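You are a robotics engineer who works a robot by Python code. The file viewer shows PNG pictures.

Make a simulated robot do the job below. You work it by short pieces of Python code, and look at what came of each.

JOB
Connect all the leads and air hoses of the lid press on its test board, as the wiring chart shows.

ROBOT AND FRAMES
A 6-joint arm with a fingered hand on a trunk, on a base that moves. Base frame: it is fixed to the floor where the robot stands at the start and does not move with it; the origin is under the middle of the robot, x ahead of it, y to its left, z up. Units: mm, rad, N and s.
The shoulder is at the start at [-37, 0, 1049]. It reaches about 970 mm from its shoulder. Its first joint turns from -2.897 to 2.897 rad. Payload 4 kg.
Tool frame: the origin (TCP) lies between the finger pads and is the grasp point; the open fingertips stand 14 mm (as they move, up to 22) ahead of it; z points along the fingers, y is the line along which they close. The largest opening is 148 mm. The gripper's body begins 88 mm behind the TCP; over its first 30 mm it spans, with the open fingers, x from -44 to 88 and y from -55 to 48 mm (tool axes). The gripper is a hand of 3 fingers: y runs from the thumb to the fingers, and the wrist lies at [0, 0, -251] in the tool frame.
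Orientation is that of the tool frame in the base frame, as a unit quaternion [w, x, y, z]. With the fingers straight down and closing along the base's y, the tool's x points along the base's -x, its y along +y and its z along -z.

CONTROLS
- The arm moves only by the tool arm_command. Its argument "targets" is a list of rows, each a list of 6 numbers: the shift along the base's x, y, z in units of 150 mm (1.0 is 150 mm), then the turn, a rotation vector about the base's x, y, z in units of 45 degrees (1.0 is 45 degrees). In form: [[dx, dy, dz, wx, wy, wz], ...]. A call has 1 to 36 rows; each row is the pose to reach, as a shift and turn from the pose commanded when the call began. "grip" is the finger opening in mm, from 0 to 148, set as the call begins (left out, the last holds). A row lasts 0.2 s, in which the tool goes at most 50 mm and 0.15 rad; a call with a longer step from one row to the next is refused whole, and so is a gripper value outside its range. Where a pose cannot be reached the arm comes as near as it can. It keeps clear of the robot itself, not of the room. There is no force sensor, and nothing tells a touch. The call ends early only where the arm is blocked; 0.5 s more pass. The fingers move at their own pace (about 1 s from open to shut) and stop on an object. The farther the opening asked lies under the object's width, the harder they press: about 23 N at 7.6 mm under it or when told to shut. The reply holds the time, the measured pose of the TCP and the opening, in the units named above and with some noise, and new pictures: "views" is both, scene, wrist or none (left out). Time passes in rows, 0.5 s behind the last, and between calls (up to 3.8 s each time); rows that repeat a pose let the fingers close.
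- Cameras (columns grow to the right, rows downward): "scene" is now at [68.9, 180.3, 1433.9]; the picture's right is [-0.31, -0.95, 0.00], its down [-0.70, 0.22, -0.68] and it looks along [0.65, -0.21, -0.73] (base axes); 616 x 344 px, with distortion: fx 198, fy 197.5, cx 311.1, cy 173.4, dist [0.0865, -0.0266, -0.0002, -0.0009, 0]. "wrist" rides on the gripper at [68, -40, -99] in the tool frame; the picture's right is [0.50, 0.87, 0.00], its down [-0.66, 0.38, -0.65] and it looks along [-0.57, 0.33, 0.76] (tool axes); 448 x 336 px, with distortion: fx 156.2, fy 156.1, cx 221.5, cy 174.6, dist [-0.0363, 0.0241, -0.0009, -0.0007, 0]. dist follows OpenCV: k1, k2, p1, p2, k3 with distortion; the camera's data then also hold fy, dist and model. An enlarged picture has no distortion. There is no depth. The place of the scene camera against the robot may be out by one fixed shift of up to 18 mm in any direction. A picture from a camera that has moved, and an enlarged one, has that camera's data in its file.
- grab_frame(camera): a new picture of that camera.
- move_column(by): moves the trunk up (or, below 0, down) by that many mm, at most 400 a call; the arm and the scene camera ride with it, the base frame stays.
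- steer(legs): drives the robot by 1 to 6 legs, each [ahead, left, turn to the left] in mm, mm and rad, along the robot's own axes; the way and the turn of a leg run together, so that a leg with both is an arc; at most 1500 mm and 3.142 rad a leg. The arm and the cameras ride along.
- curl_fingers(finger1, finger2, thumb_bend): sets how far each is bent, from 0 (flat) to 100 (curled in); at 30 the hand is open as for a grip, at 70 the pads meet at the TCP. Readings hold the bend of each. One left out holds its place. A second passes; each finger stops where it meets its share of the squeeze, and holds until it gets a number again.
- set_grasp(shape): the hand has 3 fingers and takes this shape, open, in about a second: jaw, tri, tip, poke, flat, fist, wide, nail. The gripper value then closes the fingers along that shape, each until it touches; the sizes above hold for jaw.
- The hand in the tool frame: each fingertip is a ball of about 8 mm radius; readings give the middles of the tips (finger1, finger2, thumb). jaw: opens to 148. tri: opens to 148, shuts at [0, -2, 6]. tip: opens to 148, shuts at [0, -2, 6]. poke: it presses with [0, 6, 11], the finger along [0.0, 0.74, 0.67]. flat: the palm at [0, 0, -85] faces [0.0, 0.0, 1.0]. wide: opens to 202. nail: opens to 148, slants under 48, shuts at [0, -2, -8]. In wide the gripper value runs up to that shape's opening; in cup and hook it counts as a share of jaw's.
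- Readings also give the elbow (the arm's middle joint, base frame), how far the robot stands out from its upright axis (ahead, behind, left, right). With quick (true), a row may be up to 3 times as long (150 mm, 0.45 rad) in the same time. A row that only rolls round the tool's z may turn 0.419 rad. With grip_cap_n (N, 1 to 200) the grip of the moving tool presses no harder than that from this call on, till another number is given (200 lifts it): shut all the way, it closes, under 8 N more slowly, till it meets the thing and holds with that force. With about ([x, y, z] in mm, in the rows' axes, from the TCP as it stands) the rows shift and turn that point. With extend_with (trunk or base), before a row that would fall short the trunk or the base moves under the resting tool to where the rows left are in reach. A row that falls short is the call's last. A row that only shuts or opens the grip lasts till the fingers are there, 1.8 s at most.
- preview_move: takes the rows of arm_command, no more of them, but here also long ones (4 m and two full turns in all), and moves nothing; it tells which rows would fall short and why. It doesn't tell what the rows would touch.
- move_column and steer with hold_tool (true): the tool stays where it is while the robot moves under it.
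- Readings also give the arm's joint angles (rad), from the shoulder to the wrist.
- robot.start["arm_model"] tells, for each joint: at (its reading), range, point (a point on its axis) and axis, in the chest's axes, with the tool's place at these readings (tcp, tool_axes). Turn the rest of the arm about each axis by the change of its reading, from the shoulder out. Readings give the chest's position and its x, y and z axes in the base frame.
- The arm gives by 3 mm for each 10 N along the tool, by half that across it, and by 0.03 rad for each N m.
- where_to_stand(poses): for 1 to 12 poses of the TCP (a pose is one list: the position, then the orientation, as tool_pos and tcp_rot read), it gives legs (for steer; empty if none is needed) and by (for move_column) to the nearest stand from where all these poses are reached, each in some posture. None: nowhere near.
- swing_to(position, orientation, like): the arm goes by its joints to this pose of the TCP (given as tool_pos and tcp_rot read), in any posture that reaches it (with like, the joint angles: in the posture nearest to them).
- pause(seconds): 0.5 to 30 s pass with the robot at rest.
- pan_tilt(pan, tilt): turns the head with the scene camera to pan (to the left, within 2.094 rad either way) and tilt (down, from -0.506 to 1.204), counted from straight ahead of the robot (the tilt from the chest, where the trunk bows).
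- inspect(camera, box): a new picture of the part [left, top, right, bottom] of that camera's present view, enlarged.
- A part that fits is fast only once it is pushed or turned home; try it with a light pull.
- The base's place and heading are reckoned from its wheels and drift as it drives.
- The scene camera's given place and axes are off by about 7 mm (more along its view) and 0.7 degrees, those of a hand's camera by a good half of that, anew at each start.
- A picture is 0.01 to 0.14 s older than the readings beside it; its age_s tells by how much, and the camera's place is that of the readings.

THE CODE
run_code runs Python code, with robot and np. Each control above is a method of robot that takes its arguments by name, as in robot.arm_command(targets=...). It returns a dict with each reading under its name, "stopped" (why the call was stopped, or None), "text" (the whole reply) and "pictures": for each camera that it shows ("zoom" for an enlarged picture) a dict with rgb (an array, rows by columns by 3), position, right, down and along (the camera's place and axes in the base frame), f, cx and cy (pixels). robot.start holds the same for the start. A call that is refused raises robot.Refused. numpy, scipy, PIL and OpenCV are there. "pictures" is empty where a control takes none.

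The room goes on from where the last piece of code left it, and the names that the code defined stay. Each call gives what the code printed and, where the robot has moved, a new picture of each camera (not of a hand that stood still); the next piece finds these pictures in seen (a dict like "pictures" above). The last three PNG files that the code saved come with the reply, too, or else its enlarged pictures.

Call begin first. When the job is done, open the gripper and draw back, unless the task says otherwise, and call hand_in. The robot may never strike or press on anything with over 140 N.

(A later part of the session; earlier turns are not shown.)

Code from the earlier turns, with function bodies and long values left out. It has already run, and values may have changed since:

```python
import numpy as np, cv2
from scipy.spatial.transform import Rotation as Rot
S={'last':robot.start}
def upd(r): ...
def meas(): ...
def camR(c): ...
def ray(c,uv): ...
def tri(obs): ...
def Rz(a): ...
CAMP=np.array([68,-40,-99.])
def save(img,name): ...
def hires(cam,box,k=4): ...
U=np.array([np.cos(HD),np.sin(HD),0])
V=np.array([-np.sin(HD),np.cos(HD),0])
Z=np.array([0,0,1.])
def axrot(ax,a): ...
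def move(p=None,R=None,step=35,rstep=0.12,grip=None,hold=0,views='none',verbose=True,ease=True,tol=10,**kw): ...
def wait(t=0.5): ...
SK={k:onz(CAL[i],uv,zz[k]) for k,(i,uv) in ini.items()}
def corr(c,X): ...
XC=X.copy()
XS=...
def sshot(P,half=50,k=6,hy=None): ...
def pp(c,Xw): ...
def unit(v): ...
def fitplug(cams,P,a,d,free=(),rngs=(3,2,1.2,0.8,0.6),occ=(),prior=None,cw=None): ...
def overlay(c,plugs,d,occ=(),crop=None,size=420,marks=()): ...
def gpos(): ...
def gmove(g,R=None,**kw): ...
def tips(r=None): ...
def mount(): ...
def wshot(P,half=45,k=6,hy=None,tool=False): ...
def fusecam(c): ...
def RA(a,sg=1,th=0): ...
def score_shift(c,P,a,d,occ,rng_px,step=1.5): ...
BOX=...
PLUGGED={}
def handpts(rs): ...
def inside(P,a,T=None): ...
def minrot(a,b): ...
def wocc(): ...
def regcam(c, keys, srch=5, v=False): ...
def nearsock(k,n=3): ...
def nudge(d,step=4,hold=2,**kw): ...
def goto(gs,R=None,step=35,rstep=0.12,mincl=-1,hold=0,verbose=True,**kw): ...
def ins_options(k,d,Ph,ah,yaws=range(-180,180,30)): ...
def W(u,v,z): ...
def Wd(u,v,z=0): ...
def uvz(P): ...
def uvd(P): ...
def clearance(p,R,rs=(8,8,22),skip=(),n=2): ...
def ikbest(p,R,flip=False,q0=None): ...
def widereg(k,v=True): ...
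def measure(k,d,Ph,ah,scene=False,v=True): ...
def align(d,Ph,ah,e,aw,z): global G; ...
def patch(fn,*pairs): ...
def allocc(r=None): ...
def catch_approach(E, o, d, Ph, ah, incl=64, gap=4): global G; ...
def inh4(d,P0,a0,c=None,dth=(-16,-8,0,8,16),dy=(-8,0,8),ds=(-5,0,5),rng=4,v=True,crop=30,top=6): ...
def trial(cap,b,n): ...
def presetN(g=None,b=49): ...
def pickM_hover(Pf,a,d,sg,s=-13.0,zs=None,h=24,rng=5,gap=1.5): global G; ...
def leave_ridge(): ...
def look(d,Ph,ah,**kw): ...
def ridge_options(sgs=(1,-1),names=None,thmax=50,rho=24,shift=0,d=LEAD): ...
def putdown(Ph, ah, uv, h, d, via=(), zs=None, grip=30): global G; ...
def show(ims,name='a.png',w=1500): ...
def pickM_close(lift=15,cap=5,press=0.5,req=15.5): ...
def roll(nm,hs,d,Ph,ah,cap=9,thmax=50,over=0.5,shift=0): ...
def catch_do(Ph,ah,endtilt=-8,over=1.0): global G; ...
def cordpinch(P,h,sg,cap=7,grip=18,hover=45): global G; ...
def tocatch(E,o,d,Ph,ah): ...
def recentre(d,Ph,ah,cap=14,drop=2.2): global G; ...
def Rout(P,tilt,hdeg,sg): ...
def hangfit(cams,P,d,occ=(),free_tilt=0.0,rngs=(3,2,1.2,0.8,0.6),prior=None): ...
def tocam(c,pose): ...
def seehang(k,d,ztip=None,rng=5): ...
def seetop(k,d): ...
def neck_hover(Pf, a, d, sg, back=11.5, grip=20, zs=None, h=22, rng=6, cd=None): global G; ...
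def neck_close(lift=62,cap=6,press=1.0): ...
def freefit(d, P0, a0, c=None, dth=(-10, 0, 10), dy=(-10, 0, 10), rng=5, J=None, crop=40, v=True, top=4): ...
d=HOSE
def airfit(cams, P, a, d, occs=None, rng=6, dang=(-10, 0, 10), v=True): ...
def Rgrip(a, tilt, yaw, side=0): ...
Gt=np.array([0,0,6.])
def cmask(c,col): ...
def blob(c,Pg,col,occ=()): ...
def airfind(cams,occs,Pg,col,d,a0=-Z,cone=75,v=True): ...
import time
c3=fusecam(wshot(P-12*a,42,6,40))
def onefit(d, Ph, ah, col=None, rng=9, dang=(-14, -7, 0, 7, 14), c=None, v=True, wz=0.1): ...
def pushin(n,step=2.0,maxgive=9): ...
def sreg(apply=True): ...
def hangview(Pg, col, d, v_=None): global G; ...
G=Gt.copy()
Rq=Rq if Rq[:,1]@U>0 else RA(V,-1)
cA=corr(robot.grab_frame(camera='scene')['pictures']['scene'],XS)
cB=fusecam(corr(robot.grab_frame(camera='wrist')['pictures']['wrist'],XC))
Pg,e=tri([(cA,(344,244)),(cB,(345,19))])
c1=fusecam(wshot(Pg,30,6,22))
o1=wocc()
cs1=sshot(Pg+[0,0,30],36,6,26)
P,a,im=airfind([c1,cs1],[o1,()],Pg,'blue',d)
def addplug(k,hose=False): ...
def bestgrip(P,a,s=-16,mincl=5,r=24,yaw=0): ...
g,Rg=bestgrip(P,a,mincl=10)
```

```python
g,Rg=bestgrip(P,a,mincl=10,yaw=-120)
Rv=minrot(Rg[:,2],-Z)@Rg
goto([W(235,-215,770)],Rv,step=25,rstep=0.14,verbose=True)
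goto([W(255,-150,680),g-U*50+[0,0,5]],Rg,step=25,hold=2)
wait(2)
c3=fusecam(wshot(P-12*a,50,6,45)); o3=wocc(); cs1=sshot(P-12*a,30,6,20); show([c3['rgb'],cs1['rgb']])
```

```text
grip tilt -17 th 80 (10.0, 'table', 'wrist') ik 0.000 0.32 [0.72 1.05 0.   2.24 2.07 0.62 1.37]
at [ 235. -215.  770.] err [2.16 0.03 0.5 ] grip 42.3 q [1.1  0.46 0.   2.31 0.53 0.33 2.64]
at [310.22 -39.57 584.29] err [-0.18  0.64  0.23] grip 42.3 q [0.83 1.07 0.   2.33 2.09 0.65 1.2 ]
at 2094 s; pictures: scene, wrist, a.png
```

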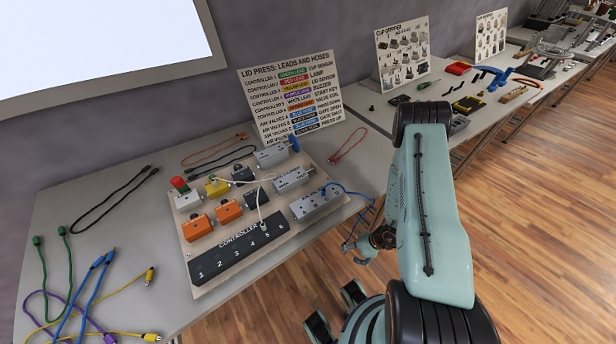

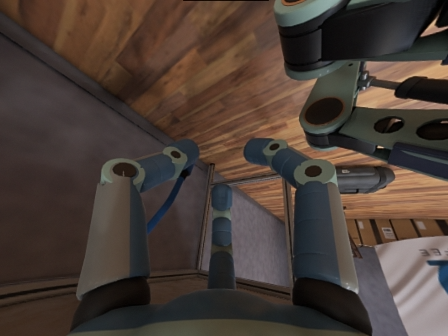

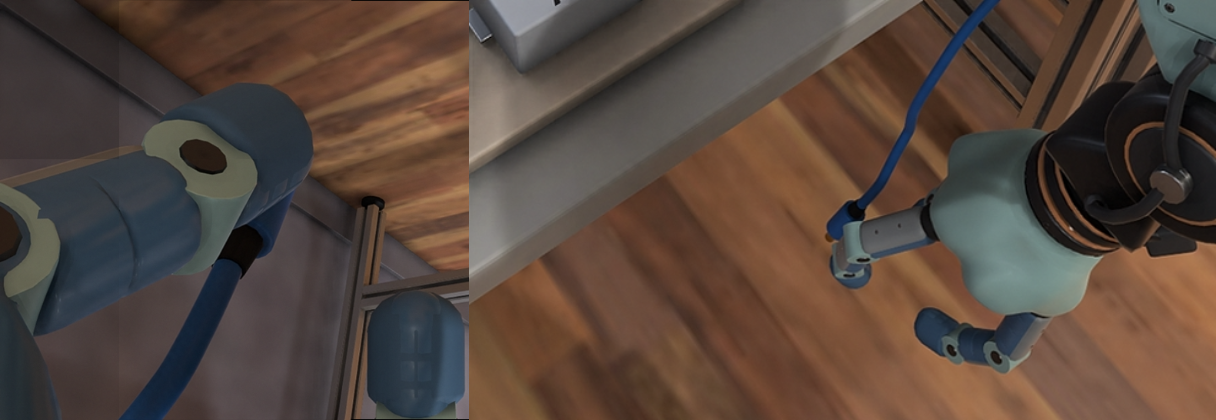

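```python
cs0=cs1
nudge(V*15,step=10); wait(0.5)
c3=fusecam(wshot(P-12*a,45,6,42)); o3=wocc()
Pg=P-13*a
P,a,im=airfind([c3,cs1],[o3,()],Pg,'blue',d,a0=a,cone=35); show([im]); pm,Rm=meas(); print(Rm.T@(P-pm),Rm.T@a)
```

```text
blobs [3.8, 4.7] [358.52 -32.84 605.6 ] [14.16, 14.16]
air [358.91 -39.36 597.5 ] [ 0.19 -0.3  -0.94] pitch 69 [2.26, 2.26] [(6, 3), (37, 18)]
[-37.8  -34.46   3.41] [ 0.33 -0.46  0.83]
at 2096 s; pictures: scene, wrist, a.png
```

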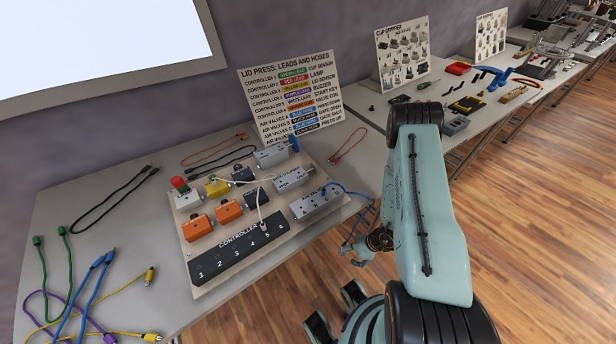

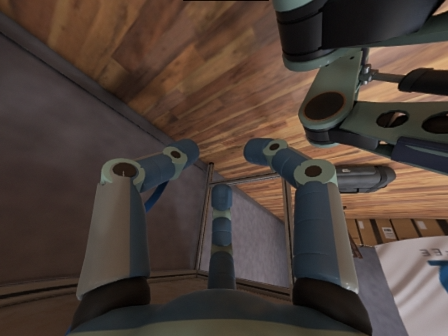

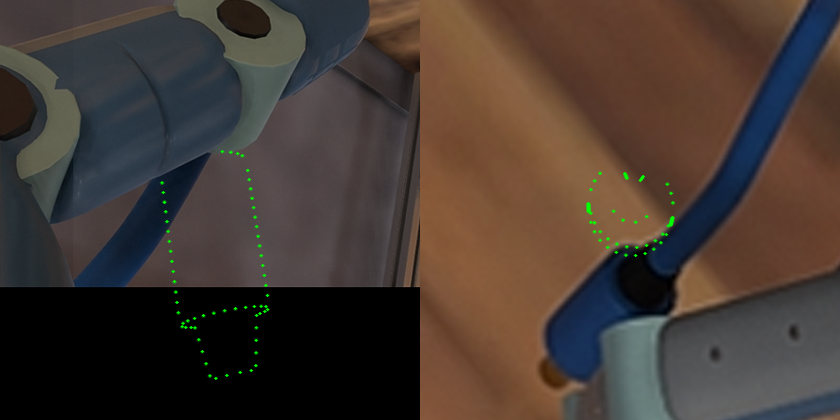

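```python
P=W(362.2,-35,564); a=unit(Wd(0.13,0.28,-0.95)); Pg=P-13*a
print([uvz(t).round(0) for t in tips()])
nudge(-V*32,step=12); wait(0.5)
c3=fusecam(wshot(P-12*a,45,6,42)); o3=wocc(); cs1=sshot(P-12*a,30,6,20); show([c3['rgb'],cs1['rgb']])
print(pp(c3,Pg),c3['rgb'].shape)
```

```text
[array([283., -22., 576.]), array([325.,  -0., 596.]), array([326., -49., 581.])]
[[275.   257.19]] (508, 549, 3)
at 2098 s; pictures: scene, wrist, a.png
```

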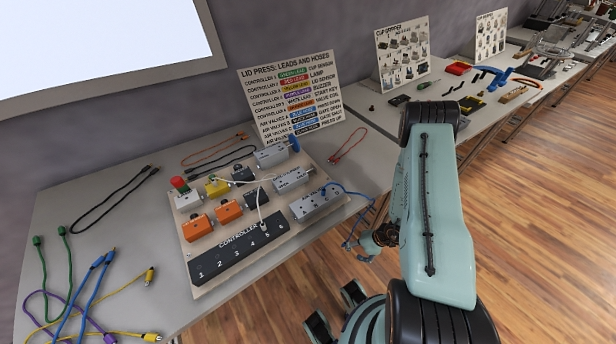

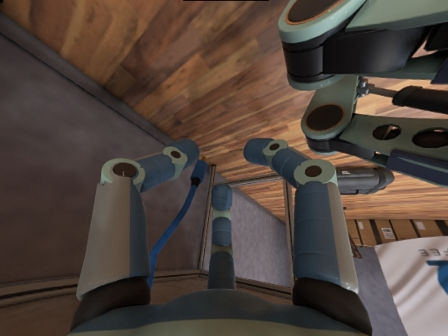

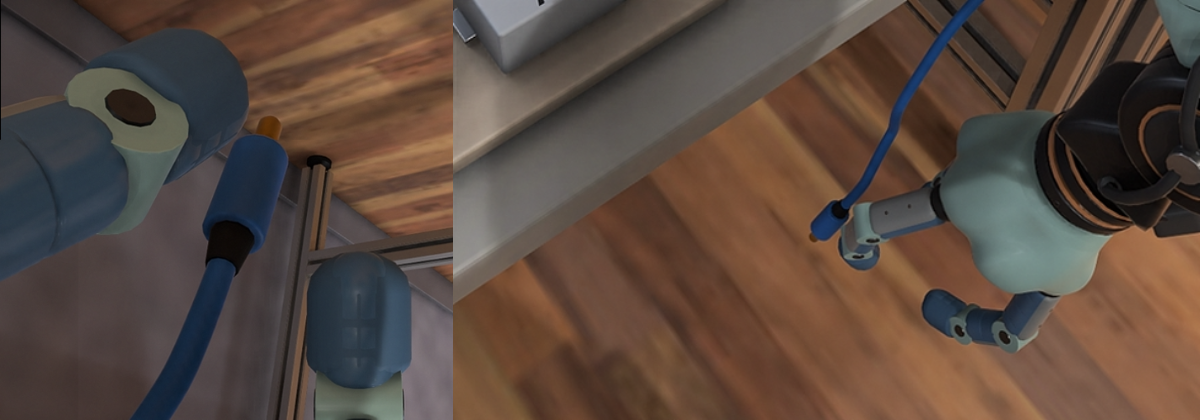

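```python
P,a,im=airfind([c3,cs1],[o3,()],Pg,'blue',d,a0=a,cone=35)
g,Rg=bestgrip(P,a,s=-16.5,mincl=6,yaw=-120); pm,Rm=meas(); print(uvz(g),Rm.T@(P-pm),Rm.T@a)
show([im])
```

```text
blobs [2.9, 6.5] [357.4  -32.01 594.39] [8.17, 8.17]
air [354.6  -27.7  583.64] [ 0.14  0.33 -0.93] pitch 69 [0.96, 0.96] [(44, 32), (76, 43)]
grip tilt -16 th 82 (11.2, 'table', 'wrist') ik 0.000 0.30 [0.75 1.   0.   2.27 1.92 0.61 1.5 ]
[352.27 -33.2  599.02] [-47.39   4.03  28.11] [0.11 0.11 0.99]
at 2098 s; pictures: a.png
```

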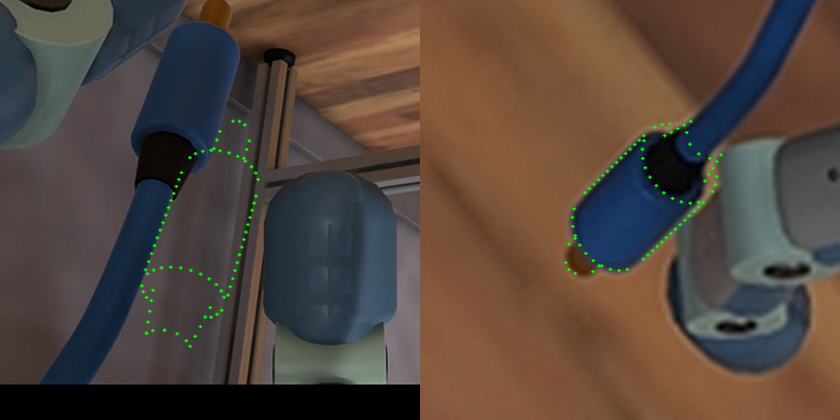

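```python
k1=c3['rgb'].shape[0]/420; w1=int(c3['rgb'].shape[1]/k1); k2=cs1['rgb'].shape[0]/420
Pf,e1=tri([(c3,np.array([262,150])*k1),(cs1,np.array([821-w1,231])*k2)])
Pr,e2=tri([(c3,np.array([232,232])*k1),(cs1,np.array([837-w1,212])*k2)])
print(uvz(Pf),e1,uvz(Pr),e2,np.linalg.norm(Pf-Pr))
M_=(Pf+Pr)/2; o,dr=ray(c3,np.array([247,191])*k1); M_=o+dr*((M_-o)@dr); a=unit(Pf-Pr)
P,a,im=airfit([c3,cs1],M_+13*a,a,d,occs=[(),()],rng=12); show([im])
g,Rg=bestgrip(P,a,s=-16.5,mincl=6,yaw=-120); pm,Rm=meas(); print(uvz(g),Rm.T@(P-pm),Rm.T@a)
```

```text
[357.9  -33.91 558.12] [0.08, 0.08] [355.58 -40.69 582.83] [0.16, 0.16] 25.72653015544457
air [358.04 -33.83 559.64] [ 0.12  0.29 -0.95] pitch 72 [0.24, 0.24] [(79, 68), (77, 57)]
grip tilt -17 th 80 (13.4, 'table', 'wrist') ik 0.000 0.32 [0.72 1.06 0.   2.24 2.07 0.62 1.36]
[356.01 -38.55 575.32] [-38.38  -5.77  49.28] [0.15 0.08 0.98]
at 2098 s; pictures: a.png
```

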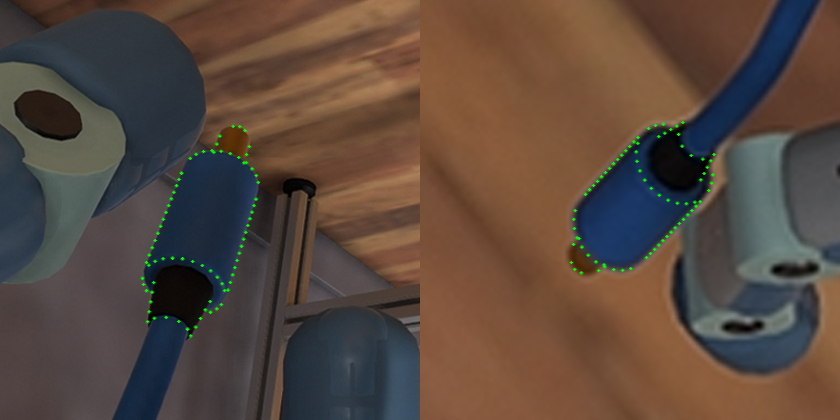

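```python
gd=Rg@np.array([-0.866,-0.5,0]); e=meas()[0]-S['p']
gmove(g-e-gd*42,Rg,step=10,verbose=False); gmove(g-e,step=8,hold=3)
pm,Rm=meas(); Ph,ah=Rm.T@(P-pm),Rm.T@a; print(Ph,ah)
Ph,ah,im=onefit(d,Ph,ah); show([im])
```

```text
at [ 332.8 -127.6  579.1] err [ 1.87  0.67 -1.16] rerr [-0. -0.  0.] grip 42.3 t 2102.4
[ 3.2   0.95 20.07] [0.16 0.08 0.98]
one [ 0.2  7.4 16. ] [-0.02  0.26  0.97] th 75 at tips: s -10.4 [0.4 4.7] [(48, 30)] sc 1.9
at 2102 s; pictures: scene, wrist, a.png
```

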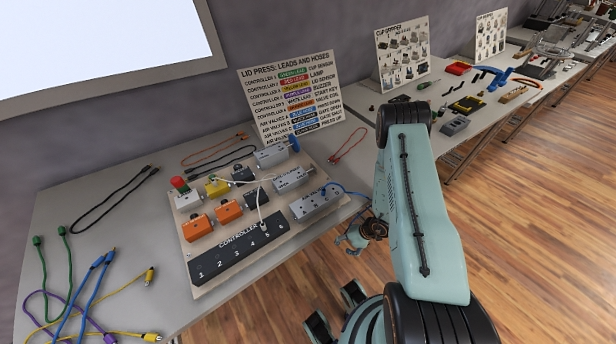

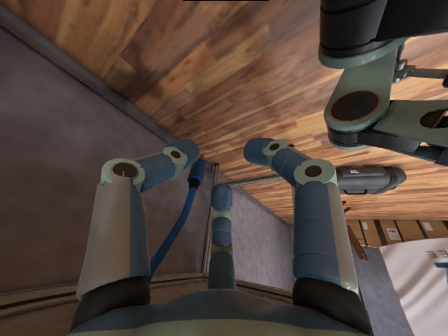

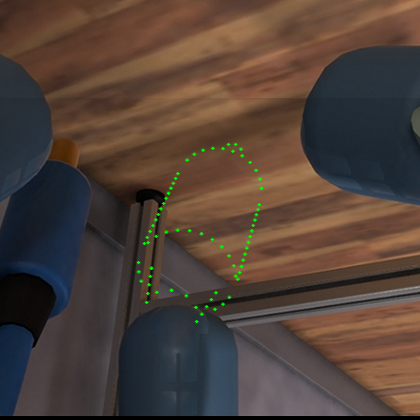

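```python
gmove(g-e-gd*50,step=10,hold=2,verbose=False); wait(1.5)
c3=fusecam(corr(hires('wrist',[120,140,230,300],3),XC)); cs1=sshot(W(352,-80,700),45,5,36)
show([c3['rgb'],cs1['rgb']]); print(c3['rgb'].shape,cs1['rgb'].shape)
def trace(cams,col,P0,a0,n=12,step=12,r=3.2):
    # follow a cord from P0 along a0 by the colour masks of two views
    Ds=[]
    for c in cams:
        m=cmask(c,col); Ds.append((cv2.distanceTransform(m,cv2.DIST_L2,5)-cv2.distanceTransform(1-m,cv2.DIST_L2,5)).astype(np.float32))
    pts=[np.array(P0)]; a=unit(a0); rs=np.random.RandomState(0)
    for i in range(n):
        C=a+rs.randn(500,3)*0.3; C/=np.linalg.norm(C,axis=1)[:,None]; Q=pts[-1]+step*C; sc=np.zeros(len(Q))
        for c,D in zip(cams,Ds):
            uv=pp(c,Q).astype(np.float32); k=c['f']/np.linalg.norm(pts[-1]-c['position'])
            sc+=np.clip(cv2.remap(D,uv[None,:,0],uv[None,:,1],cv2.INTER_LINEAR,borderValue=-1e3)[0]/k,-6,r)
        j=(sc-(1-C@a)*3).argmax(); pts.append(Q[j]); a=C[j]; print(uvz(Q[j]).round(0),round(float(sc[j]),1),end=' | ')
    print(); return np.array(pts)
```

```text
(487, 460, 3) (356, 606, 3)
at 2106 s; pictures: scene, wrist, a.png
```

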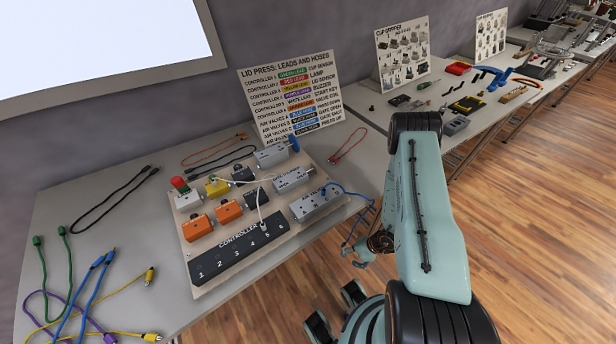

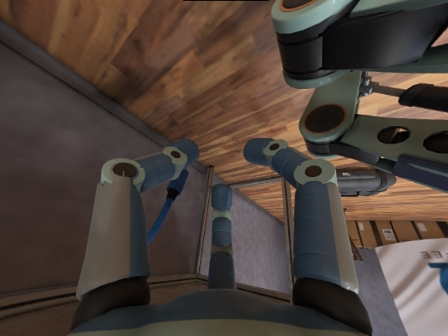

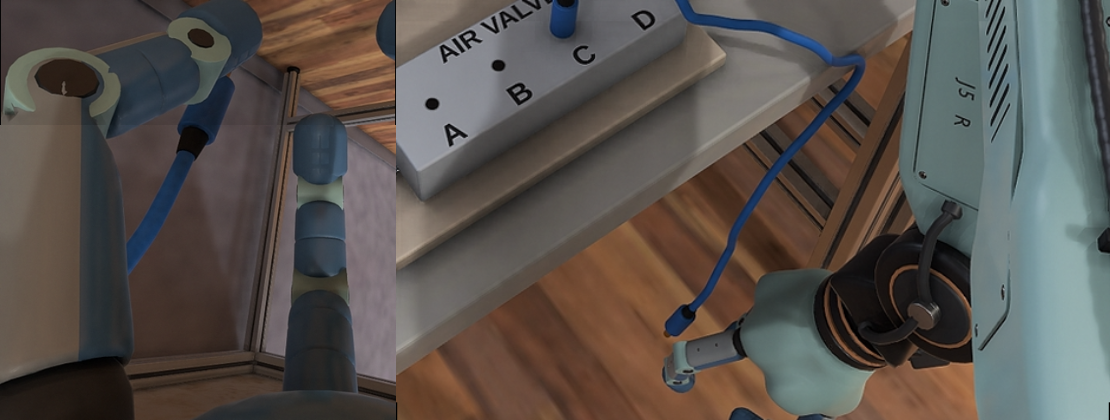

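```python
P,a,im=airfit([cs1,c3],P,a,d,occs=[(),wocc()],rng=10)
k2=cs1['rgb'].shape[0]/420; w1=int(c3['rgb'].shape[1]*420/c3['rgb'].shape[0]); k1=c3['rgb'].shape[0]/420
hp=np.array([(692,302),(706,290),(718,268),(731,246),(733,232),(752,203),(770,172),(800,138),(835,102),(861,70)],float); hp[:,0]-=w1
wp=np.array([(186,155),(172,185),(157,218),(143,243),(128,262)],float)*k1
from scipy.interpolate import interp1d
wpd=interp1d(np.arange(len(wp)),wp,axis=0)(np.linspace(0,len(wp)-1,80))
HP=[]
for q in hp[:4]*k2:
    best=min((tri([(cs1,q),(c3,w_)]) for w_ in wpd),key=lambda x:x[1][0]); print(uvz(best[0]),best[1]); HP.append(best[0])
for q in hp*k2:
    o,dr=ray(cs1,q); print([uvz(o+dr*((uu-uvz(o)[0])/(dr@U))).round(0) for uu in (340,350)])
show([im])
```

```text
air [359.46 -33.91 556.2 ] [ 0.13  0.29 -0.95] pitch 72 [0.93, 0.93] [(77, 47), (68, 51)]
[356.1  -43.08 596.83] [0.06, 0.06]
[352.51 -50.15 615.48] [0.01, 0.01]
[354.12 -58.85 625.6 ] [5.52, 5.52]
[354.93 -67.56 629.65] [14.27, 14.27]
[array([340., -19., 663.]), array([350., -34., 622.])]
[array([340., -31., 667.]), array([350., -46., 626.])]
[array([340., -36., 694.]), array([350., -52., 655.])]
[array([340., -43., 719.]), array([350., -59., 681.])]
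[array([340., -40., 742.]), array([350., -56., 706.])]
[array([340., -50., 770.]), array([350., -67., 735.])]
[array([340., -58., 800.]), array([350., -75., 767.])]
[array([340., -77., 821.]), array([350., -95., 789.])]
[array([ 340., -100.,  839.]), array([ 350., -119.,  808.])]
[array([ 340., -114.,  860.]), array([ 350., -134.,  830.])]
at 2106 s; pictures: a.png
```

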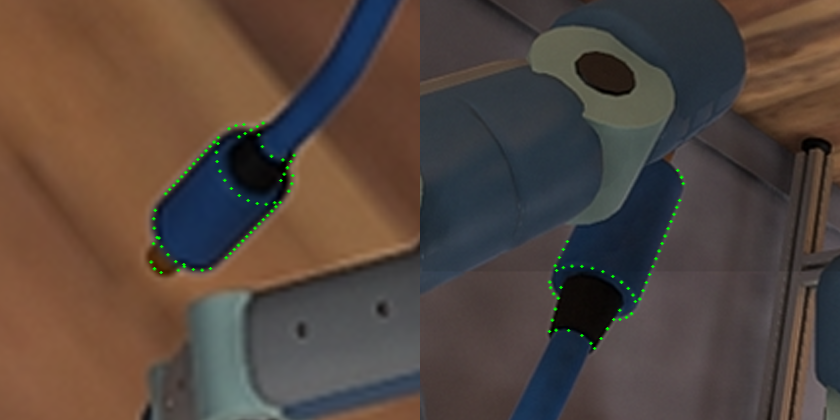

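```python
def densify(Pts,step=5):
    Pts=np.array(Pts); L=np.r_[0,np.cumsum(np.linalg.norm(np.diff(Pts,axis=0),axis=1))]; s=np.arange(0,L[-1],step); return np.array([np.interp(s,L,Pts[:,i]) for i in range(3)]).T
def optgrip(P,a,HP,s=-16.5,r=26,hcl=6,tcl=6,n=6):
    g=P+s*a; H=handpts((r,r,r)); C=np.array([h[0] for h in H]); Rr=np.array([h[1] for h in H]); HD_=densify(HP); res=[]; q0=np.array(S['last']['joint angles'])
    b1=unit(np.cross(a,V)); b2=np.cross(a,b1)
    for t in (0,6,10,14,18,22,26,30,35):
        for az in (np.arange(0,360,20) if t else [0]):
            z=np.cos(np.radians(t))*a+np.sin(np.radians(t))*(np.cos(np.radians(az))*b1+np.sin(np.radians(az))*b2); y=unit(U-z*(z@U)); R0_=np.array([np.cross(y,z),y,z]).T
            for yaw in range(-180,180,15):
                R_=axrot(z,np.radians(yaw))@R0_; p=g-R_@Gt; Q=(HD_-p)@R_
                h_=(np.linalg.norm(Q[:,None]-C[None],axis=2)-Rr[None]).min()-3
                if h_<hcl: continue
                cl=clearance(p,R_,(r,r,r),n=1)[0]
                if cl[0]<tcl: continue
                j=np.argmin(np.abs(Q[:,2]+90)); gap=np.degrees(np.arctan2(Q[j,1],Q[j,0]))
                res.append((t,az,yaw,round(float(h_),1),cl,round(float(gap)),R_))
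        if len(res)>=12: break
    out=[]
    for x in sorted(res,key=lambda x:x[0]-x[3])[:30]:
        q,e,m=ikbest(g-x[-1]@Gt,x[-1])
        if e<2e-3 and m>0.12: out.append(x); print(len(out)-1,'th',90-x[0],x[1:6],uvd(x[-1][:,2]).round(2),q.round(2))
        if len(out)>=n: break
    return g,out
HP=[P-35*a]+[W(*x) for x in [(356,-43,597),(352,-50,615),(349,-51,660),(347,-54,695),(346,-50,720),(345,-58,752),(344,-65,787),(343,-82,812),(342,-104,833),(341,-116,857)]]
t0=time.time(); g,out=optgrip(P,a,HP); print(time.time()-t0,S['last']['joint angles'])
```

```text
0 th 72 (np.int64(320), -180, 14.1, (26.0, 'table', 'wrist'), -147) [ 0.35  0.46 -0.82] [0.83 1.14 0.   2.11 1.67 0.74 0.63]
1 th 72 (np.int64(320), -165, 14.1, (26.0, 'table', 'wrist'), -162) [ 0.35  0.46 -0.82] [0.83 1.14 0.   2.11 1.67 0.74 0.9 ]
2 th 72 (np.int64(320), -60, 14.1, (26.0, 'table', 'wrist'), 93) [ 0.35  0.46 -0.82] [0.83 1.14 0.   2.11 1.67 0.74 2.73]
3 th 72 (np.int64(320), -75, 11.8, (26.0, 'table', 'wrist'), 108) [ 0.35  0.46 -0.82] [0.83 1.14 0.   2.11 1.67 0.74 2.47]
4 th 72 (np.int64(320), 165, 11.8, (26.0, 'table', 'wrist'), -132) [ 0.35  0.46 -0.82] [0.83 1.14 0.   2.11 1.67 0.74 0.37]
5 th 72 (np.int64(340), -165, 10.8, (40.6, 'table', 'wrist'), -148) [ 0.4   0.37 -0.83] [0.82 1.14 0.   2.19 1.92 0.77 0.64]
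0.7708437442779541 [0.813, 1.143, 0.0, 2.292, 2.147, 0.677, 1.155]
at 2106 s; pictures: none, as the robot has not moved
```

```python
Rg=out[0][-1]; gd=Rg@np.array([-0.866,-0.5,0])
goto([g-gd*50],Rg,step=12,verbose=False); e=meas()[0]-S['p']; gmove(g-e,step=8,hold=3)
pm,Rm=meas(); Ph,ah=Rm.T@(P-pm),Rm.T@a; print(Ph,ah)
Ph,ah,im=onefit(d,Ph,ah); show([im])
```

```text
at [ 332.4 -129.9  575.1] err [ 0.7   0.47 -0.2 ] rerr [ 0.01 -0.   -0.  ] grip 42.3 t 2111.5
[ 2.9   3.21 20.28] [0.22 0.22 0.95]
one [ 1.7  6.  21.9] [0.23 0.21 0.95] th 72 at tips: s -16.8 [-2.2  2.4] [(77, 69)] sc 8.2
at 2112 s; pictures: scene, wrist, a.png
```

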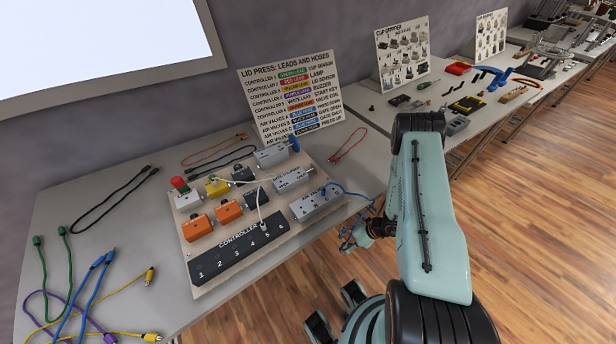

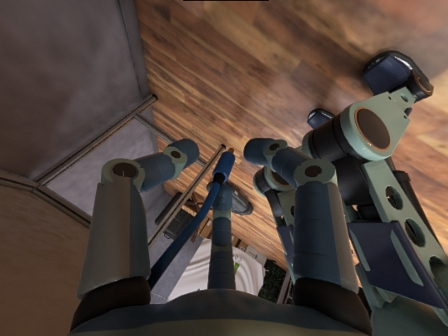

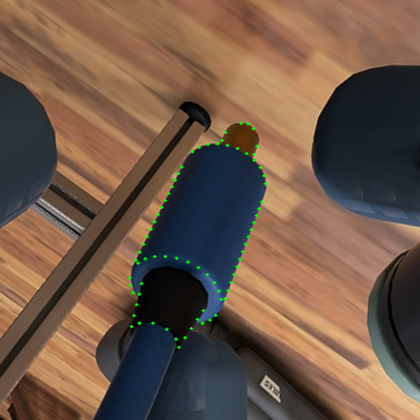

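```python
gmove(gpos()+S['R']@np.array([-1.5,2,0]),minrot(S['R'][:,2],unit(S['R']@unit(Z+0.35*(ah-Z))))@S['R'],step=5,hold=1,verbose=False)
r=move(grip=0,grip_cap_n=6,hold=7,verbose=False); print(r['fingertips'])
r=move(grip=0,grip_cap_n=200,hold=3,verbose=False); print(r['fingertips'])
Ph,ah,im=onefit(d,np.array([2,2,22.]),unit(np.array([0.12,0.12,1])),rng=4,dang=(-7,0,7)); print(inside(Ph,ah)); show([im])
Ri=ins_options('shut',d,Ph,ah)
```

```text
[[9.5, 5.0, 5.9], [-13.3, 6.4, 5.8], [0.2, -12.3, 6.1]]
[[9.2, 4.9, 5.5], [-12.2, 6.9, 4.9], [-0.4, -9.9, 4.6]]
one [-2.8  2.8 23.4] [0.11 0.06 0.99] th 83 at tips: s -17.6 [-4.6  1.8] [(33, 31)] sc 5.4
[4.47 9.95 3.05]
-180 margin 0.81 0.88 j [ 1.75 -0.12  0.96  0.08] dj7 -0.5 [(24.9, 'grod', 'f2'), (40.0, 'gplate', 'f2')] thumb dir [-1.   0.1]
-150 margin 0.75 0.83 j [ 1.82 -0.15  0.87 -0.41] dj7 -1.0 [(27.3, 'grod', 'f2'), (44.2, 'board', 'f1')] thumb dir [-0.9 -0.4]
-120 margin 0.68 0.77 j [ 1.88 -0.13  0.78 -0.95] dj7 -1.6 [(25.8, 'grod', 'f3'), (41.5, 'gplate', 'f3')] thumb dir [-0.6 -0.8]
-90 margin 0.65 0.73 j [ 1.92 -0.05  0.72 -1.56] dj7 -2.2 [(23.4, 'grod', 'f3'), (36.1, 'gplate', 'f3')] thumb dir [-0.1 -1. ]
-60 margin 0.64 0.73 j [ 1.93  0.06  0.7  -2.2 ] dj7 -2.8 [(23.1, 'grod', 'f3'), (35.2, 'gplate', 'f3')] thumb dir [ 0.4 -0.9]
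-30 margin 0.17 0.20 j [ 1.9   0.16  0.74 -2.83] dj7 -3.5 [(23.6, 'grod', 'f1'), (38.9, 'gplate', 'f3')] thumb dir [ 0.8 -0.6]
0 margin 0.12 0.09 j [1.84 0.21 0.82 2.88] dj7 2.3 [(20.6, 'grod', 'f1'), (33.0, 'gplate', 'f1')] thumb dir [ 1.  -0.1]
30 margin 0.63 0.60 j [1.77 0.2  0.91 2.37] dj7 1.7 [(20.3, 'grod', 'f1'), (30.7, 'gplate', 'f1')] thumb dir [0.9 0.4]
60 margin 0.85 0.85 j [1.71 0.16 0.99 1.89] dj7 1.3 [(21.7, 'grod', 'f1'), (34.2, 'gplate', 'f1')] thumb dir [0.6 0.8]
90 margin 0.89 0.80 j [1.67 0.09 1.04 1.44] dj7 0.8 [(26.1, 'grod', 'f1'), (42.9, 'gplate', 'f1')] thumb dir [0.1 1. ]
120 margin 0.90 0.79 j [1.67 0.02 1.05 1.  ] dj7 0.4 [(25.0, 'grod', 'f2'), (40.0, 'gplate', 'f2')] thumb dir [-0.4  0.9]
150 margin 0.87 0.82 j [ 1.7  -0.06  1.02  0.55] dj7 -0.1 [(24.4, 'grod', 'f2'), (38.0, 'gplate', 'f2')] thumb dir [-0.8  0.6]
at 2117 s; pictures: scene, wrist, a.png
```

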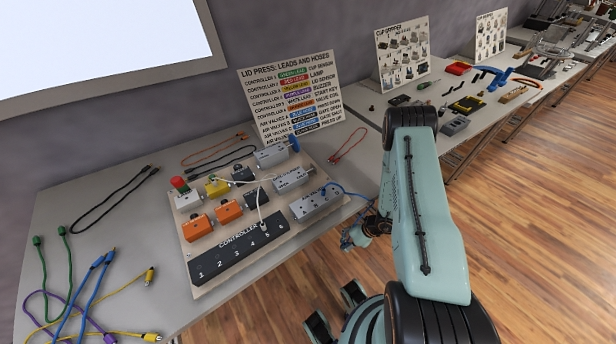

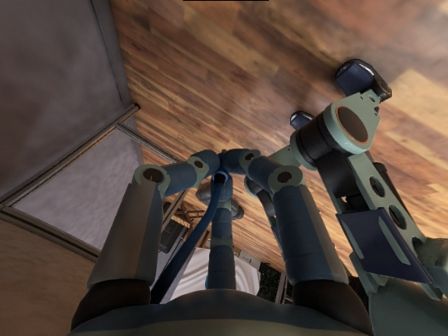

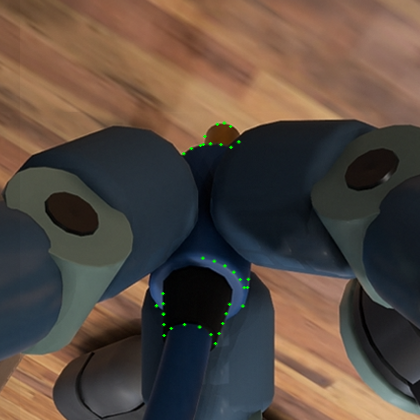

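```python
Ph=Ph-unit(Ph-CAMP)*2.5
G=Ph+d['Lp']*ah; Rf=Rz(np.radians(-180))@Ri; u0,v0,z0=uvz(gpos())
gmove(W(300,v0-25,z0+20),step=15,verbose=False)
goto([W(285,-130,700),W(280,-160,880)],Rz(np.radians(45))@Ri,step=25,verbose=True); print(S['last']['fingertips'])
goto([W(380,-170,960),W(500,-110,985)],Rz(np.radians(140))@Ri,step=25,verbose=True)
goto([SK['shut']+[0,0,60],SK['shut']+[0,0,9]],Rf,step=20,hold=2); print(S['last']['fingertips'])
Ph,ah,e,aw,im=measure('shut',d,Ph,ah,scene=True); show([im]); print(Ph,ah)
```

```text
Traceback (most recent call last):
  File "code284", line 4, in <module>
    goto([W(285,-130,700),W(280,-160,880)],Rz(np.radians(45))@Ri,step=25,verbose=True); print(S['last']['fingertips'])
    ~~~~^^^^^^^^^^^^^^^^^^^^^^^^^^^^^^^^^^^^^^^^^^^^^^^^^^^^^^^^^^^^^^^^^^^^^^^^^^^^^^
  File "code89", line 56, in goto
    dense,worst,cl=plango(gs,R); assert cl[0]>=mincl,('clearance',cl)
                                        ^^^^^^^^^^^^
AssertionError: ('clearance', (-9.2, 'table', 'cam'))
at 2119 s; pictures: scene, wrist
```

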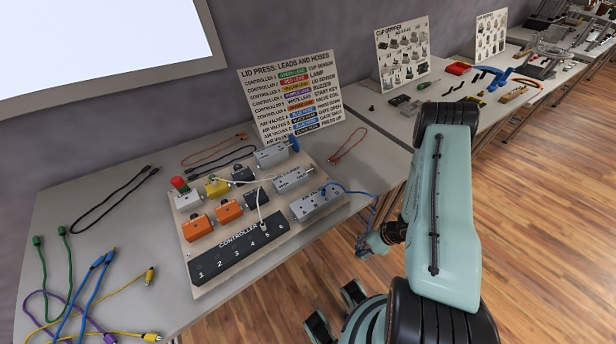

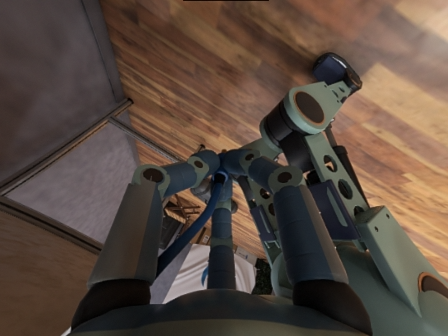

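```python
Rh=minrot(S['R'][:,2],unit(S['R'][:,2]-Z))@S['R']
goto([W(275,-150,680),W(272,-175,870)],Rh,step=25,verbose=True,mincl=5); print(S['last']['fingertips'])
goto([W(300,-190,920),W(380,-170,960),W(500,-110,985)],Rz(np.radians(140))@Ri,step=25,verbose=True)
goto([SK['shut']+[0,0,60],SK['shut']+[0,0,9]],Rf,step=20,hold=2); print(S['last']['fingertips'])
Ph,ah,e,aw,im=measure('shut',d,Ph,ah,scene=True); show([im]); print(Ph,ah)
```

```text
at [ 272. -175.  870.] err [ 0.75 -0.4   0.94] grip 10.6 q [1.18 0.2  0.   2.21 0.5  0.87 1.68]
[[8.6, 4.0, 6.0], [-12.2, 6.9, 4.9], [-0.3, -10.4, 5.2]]
at [ 500. -110.  985.] err [ 0.78  1.01 -0.94] grip 10.5 q [ 0.46  0.21  0.    1.64 -0.    1.21  0.33]
at [563.14  39.83 909.22] err [ 1.54 -0.2  -0.46] grip 10.4 q [ 0.08  0.29  0.    1.72 -0.11  1.01  0.07]
[[9.2, 0.5, 5.6], [-12.5, 7.8, 4.8], [0.2, -10.0, 3.6]]
wide ['open', 'B', 'D', 'up', 'down'] [-1.08  1.34  0.24] max res 0.64
   reg [] ['shut', 'open', 'D', array([-0.1, -0.2, -0. ])] | TIP [ 1.8   3.16 10.74] axis [ 0.01  0.01 -1.  ] [(21, 14), (12, 8)] vs hand [1.36 1.27 1.69] give [ 1.54 -0.2  -0.46]
[-0.36  3.19 19.45] [0.12 0.07 0.99]
at 2133 s; pictures: scene, wrist, a.png
```

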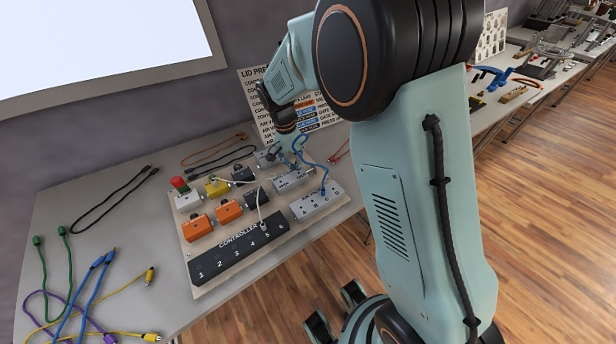

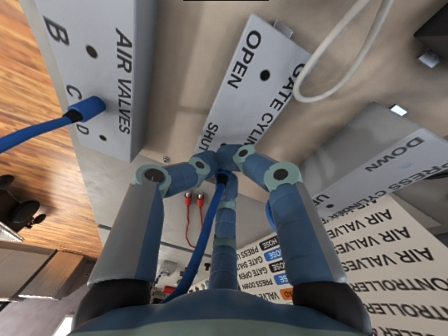

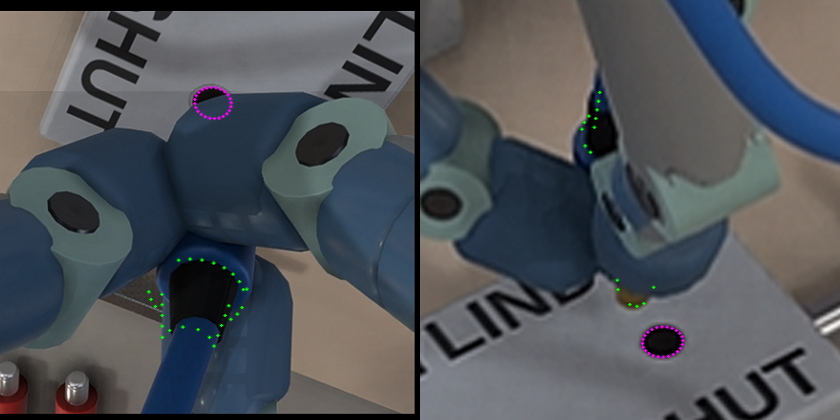

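```python
def views(k,Ph,ah,d,scene=True):
    pm,Rm=meas(); P=pm+Rm@Ph; a=Rm@ah; dx=widereg(k,False)
    cw=fusecam(wshot(P-10*a,42,6,42)); cw['position']=cw['position']+dx; cw,iw=regcam(cw,[k],srch=2)
    cs=sshot(SK[k]+[0,0,18],42,6,26); cs,is_=regcam(cs,nearsock(k,4),srch=5)
    m=mount(); Rt=camR(cw)@camR(m).T; pt=cw['position']-Rt@m['position']; occ=[(pt+Rt@Rm.T@(o-pm),r_) for o,r_ in wocc()]
    return cw,cs,pt,Rt,occ
cw,cs,pt,Rt,occ=views('shut',Ph,ah,d); print(S['last']['fingertips'])
pin=pp(cs,pt+Rt@(Ph+d['Lp']*ah))[0]; z=cv2.resize(cs['rgb'][int(pin[1])-90:int(pin[1])+40,int(pin[0])-65:int(pin[0])+65],None,fx=4,fy=4,interpolation=cv2.INTER_CUBIC)
print(pin,cw['rgb'].shape); save(np.hstack([cv2.resize(cw['rgb'],(int(cw['rgb'].shape[1]*520/cw['rgb'].shape[0]),520)),z]),'a.png')
```

```text
[[9.2, 0.5, 5.6], [-12.5, 7.8, 4.8], [0.2, -10.0, 3.6]]
[300.43 182.94] (507, 512, 3)
at 2133 s; pictures: a.png
```

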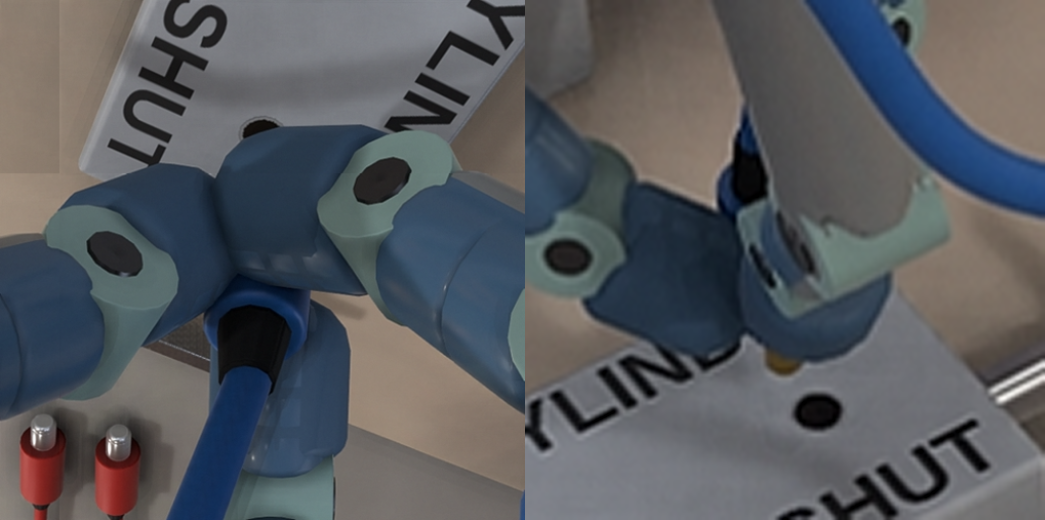

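```python
def multifit(cams,P,a,d,occ,n=250,dp=3.0,da=6,top=5,prior=None,seed=0):
    rs=np.random.RandomState(seed); c=[]
    for i in range(n):
        a_=unit(a+np.radians(da)*rs.randn(3)); P_=P-13*a+13*a_+dp*rs.randn(3)*0.6
        c.append((sum(score_shift(k,P_,a_,d,occ,0.8*k['f']/np.linalg.norm(P-k['position']),0.8*k['f']/np.linalg.norm(P-k['position']))[0] for k in cams),P_,a_))
    c.sort(key=lambda x:-x[0]); res=[]
    for v_,P_,a_ in c[:top]:
        P_,a_,_,info=fitplug(cams,P_,a_,d,occ=occ,prior=prior,rngs=(1.5,1.0,0.7)); res.append((sum(score_shift(k,P_,a_,d,occ,0)[0] for k in cams),P_,a_,info))
    res.sort(key=lambda x:-x[0]); return res
t0=time.time(); res=multifit([cw,cs],pt+Rt@Ph,Rt@ah,d,occ,top=8); print(time.time()-t0)
for v_,P_,a_,info in res: print('%.1f'%v_,uvd(P_+d['Lp']*a_-SK['shut']),uvd(a_).round(2),(Rt.T@(P_-pt)).round(1),info)
show([overlay(c,[res[0][1:3]],d,occ,crop=30) for c in (cw,cs)])
```

```text
6.647327661514282
7.3 [1.73 3.49 9.79] [ 0.   -0.01 -1.  ] [ 0.5  3.2 20.3] [(21, 18), (16, 12)]
7.1 [2.03 3.43 9.66] [ 0.01 -0.01 -1.  ] [ 0.4  3.4 20.4] [(20, 16), (19, 14)]
7.1 [2.4  3.56 9.76] [ 0.02 -0.01 -1.  ] [ 0.6  3.7 20.3] [(21, 15), (17, 14)]
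7.0 [1.94 3.5  9.7 ] [ 0.01 -0.01 -1.  ] [ 0.5  3.4 20.3] [(20, 16), (17, 13)]
7.0 [2.11 3.43 9.71] [ 0.01 -0.02 -1.  ] [ 0.5  3.5 20.3] [(20, 16), (17, 13)]
6.5 [ 3.32 -8.61 13.29] [ 0.03 -0.27 -0.96] [-8.3  5.  18.1] [(27, 19), (9, 4)]
5.3 [2.53 0.5  9.95] [ 0.02 -0.08 -1.  ] [-1.5  4.  20.3] [(18, 13), (11, 10)]
5.2 [2.82 3.45 9.15] [ 0.    0.05 -1.  ] [-0.2  4.4 20.9] [(24, 13), (14, 9)]
at 2133 s; pictures: a.png
```

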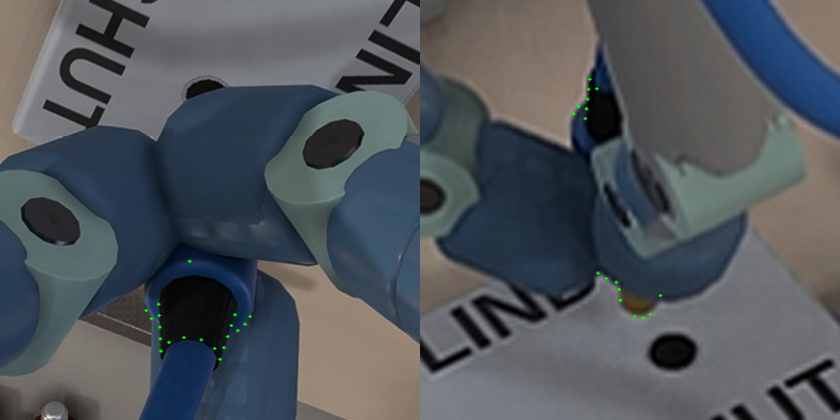

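```python
def pinview(k,half=26):
    cs=sshot(SK[k]+[0,0,10],30,6,20); cs,ii=regcam(cs,nearsock(k,4),srch=5); q=pp(cs,SK[k])[0]; sc=cs['f']/np.linalg.norm(SK[k]-cs['position']); kk=420/(2*half*sc)
    M=np.array([[kk,0,210-kk*q[0]],[0,kk,270-kk*q[1]]]); im=cv2.warpAffine(cs['rgb'],M,(420,420),flags=cv2.INTER_CUBIC)
    for z in (0,5,10):
        p=pp(cs,SK[k]+[0,0,z])[0]@M[:,:2].T+M[:,2]; cv2.circle(im,(int(p[0]),int(p[1])),2,(255,0,255),-1)
    return im
v_,P_,a_,info=res[1]; Ph,ah=Rt.T@(P_-pt),Rt.T@a_; e=P_+d['Lp']*a_-SK['shut']
align(d,Ph,ah,e,a_,4); e0=meas()[0]-S['p']; z0=meas()[0][2]-4; ims=[pinview('shut')]
for i in range(2):
    pushin(1,step=2); ims.append(pinview('shut'))
show(ims)
```

```text
depth -2.9 give [-1.2  0.3  0.9] [[-5.1, 9.1, 2.0], [-9.5, -10.7, 0.1], [0.2, 1.1, -0.1]]
depth 0.2 give [-1.4  0.3 -0.2] [[-5.1, 9.1, 2.0], [-9.5, -10.7, 0.1], [0.2, 1.1, -0.1]]
at 2137 s; pictures: scene, wrist, a.png
```

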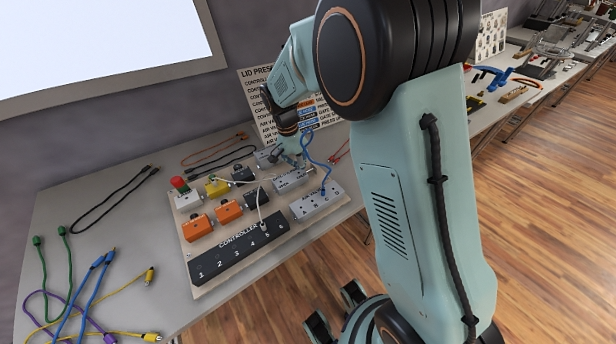

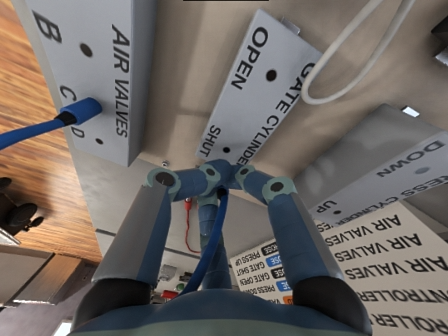

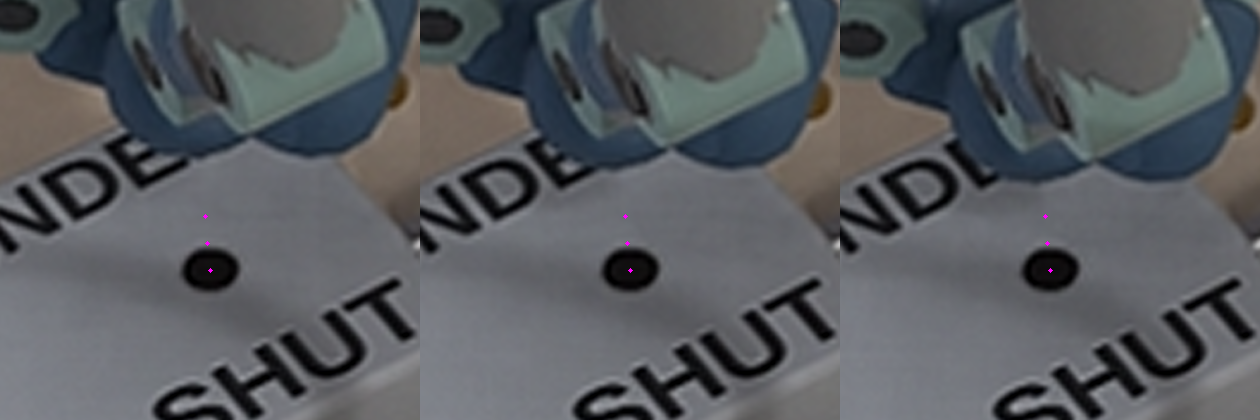

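```python
r=wait(0.5); print(r['fingertips'],r['bend'],r['grip_width'])
cs1=sshot(SK['shut']+[0,-20,30],36,6,30); cw1=fusecam(wshot(gpos()+[0,0,25],55,6,55)); show([cs1['rgb'],cw1['rgb']])
```

```text
[[-5.1, 9.1, 2.0], [-9.5, -10.7, 0.1], [0.2, 1.1, -0.1]] [74.0, 74.0, 75.0] 3.0
at 2138 s; pictures: scene, wrist, a.png
```

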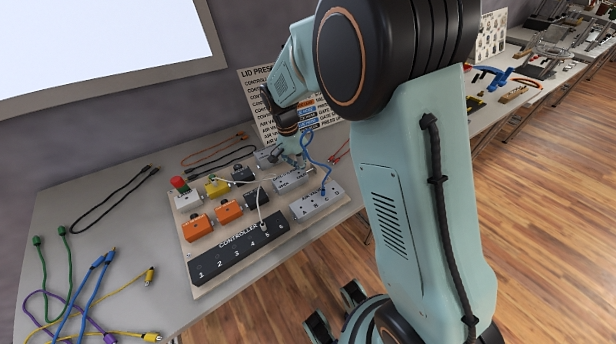

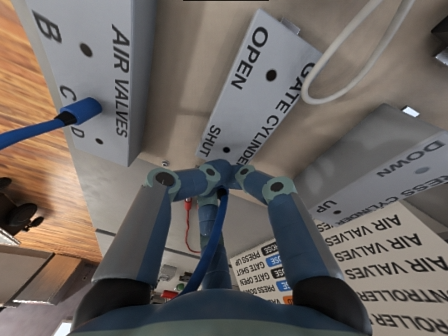

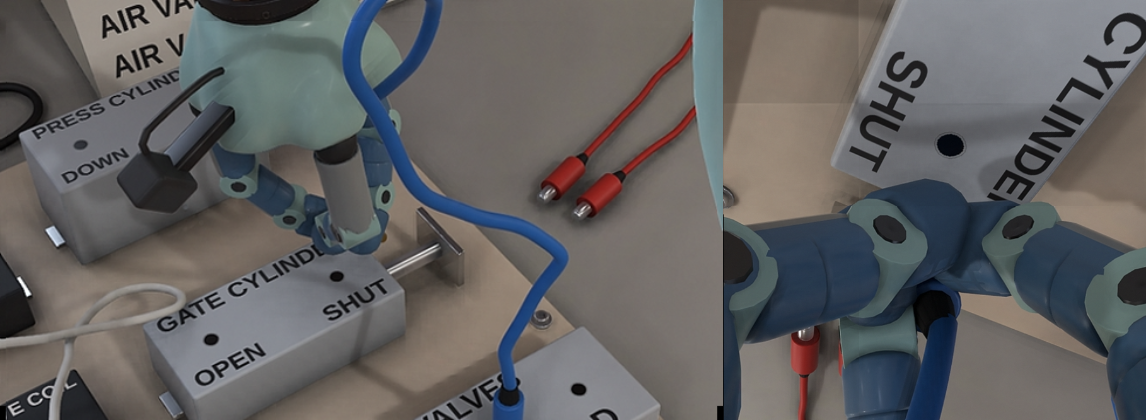

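```python
k1=cs1['rgb'].shape[0]/420; w1=int(cs1['rgb'].shape[1]/k1); k2=cw1['rgb'].shape[0]/420
o1,d1=ray(cs1,np.array([382,238])*k1); o2,d2=ray(cw1,np.array([937-w1,308])*k2); pm,Rm=meas()
for D in (128,132,136,140,144,148,152):
    Pr=o2+d2*D; b=d1@(o1-Pr); disc=b*b-((o1-Pr)@(o1-Pr)-39**2)
    if disc>0:
        tip=o1+d1*(-b+np.sqrt(disc)); a_=unit(tip-Pr); T=np.array(S['last']['fingertips']); Pt=Rm.T@(tip-pm); at=Rm.T@a_
        print(D,'rear',(Rm.T@(Pr-pm)).round(1),'tip',uvd(tip-SK['shut']).round(1),uvd(a_).round(2),'D',[round(float(np.linalg.norm(np.cross(t-Pt,at))),1) for t in T],'s',((T-Pt)@at+13.5).round(0))
print(np.linalg.norm(CAMP-[0,0,-6]))
```

```text
128 rear [-10.7   7.5 -12.6] tip [ -1.8 -26.9  13.5] [-0.19 -0.46 -0.87] D [11.2, 18.1, 16.0] s [-15. -13. -18.]
132 rear [-13.2   9.   -9.9] tip [  1.  -28.6  10. ] [-0.15 -0.43 -0.89] D [11.8, 20.5, 17.7] s [-17. -16. -21.]
136 rear [-15.8  10.5  -7.1] tip [  3.7 -30.2   6.6] [-0.11 -0.4  -0.91] D [13.1, 22.6, 19.7] s [-20. -20. -24.]
140 rear [-18.3  12.   -4.4] tip [  6.2 -31.7   3.4] [-0.07 -0.36 -0.93] D [14.7, 24.7, 21.8] s [-23. -24. -27.]
144 rear [-20.8  13.5  -1.7] tip [  8.7 -33.2   0.2] [-0.03 -0.33 -0.94] D [16.7, 26.6, 24.1] s [-26. -28. -30.]
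148 rear [-23.3  15.    1. ] tip [ 11.2 -34.7  -2.8] [ 0.   -0.29 -0.96] D [18.9, 28.6, 26.4] s [-29. -31. -32.]
152 rear [-25.9  16.5   3.7] tip [ 13.5 -36.1  -5.7] [ 0.03 -0.25 -0.97] D [21.3, 30.5, 28.9] s [-31. -35. -35.]
121.95490970026586
at 2138 s; pictures: none, as the robot has not moved
```

```python
G=Rm.T@(SK['shut']+Wd(-1,-27.5,12)-pm)
goto([SK['shut']+Wd(0,-30,35),W(560,-90,935),W(490,-190,920)],step=15,verbose=False)
r=gmove(W(480,-200,866),step=12,hold=2); print(r['fingertips'])
cs1=sshot(W(480,-170,900),50,6,40); cw1=fusecam(wshot(gpos()+[0,0,25],55,6,55)); show([cs1['rgb'],cw1['rgb']])
```

```text
at [ 419.3 -286.3  887.5] err [-0.13  0.56 -0.74] rerr [ 0.   -0.   -0.01] grip 0.0 t 2144.4
[[-17.5, 6.8, -2.1], [-2.5, -12.4, 0.9], [0.5, 9.1, 1.3]]
at 2144 s; pictures: scene, wrist, a.png
```

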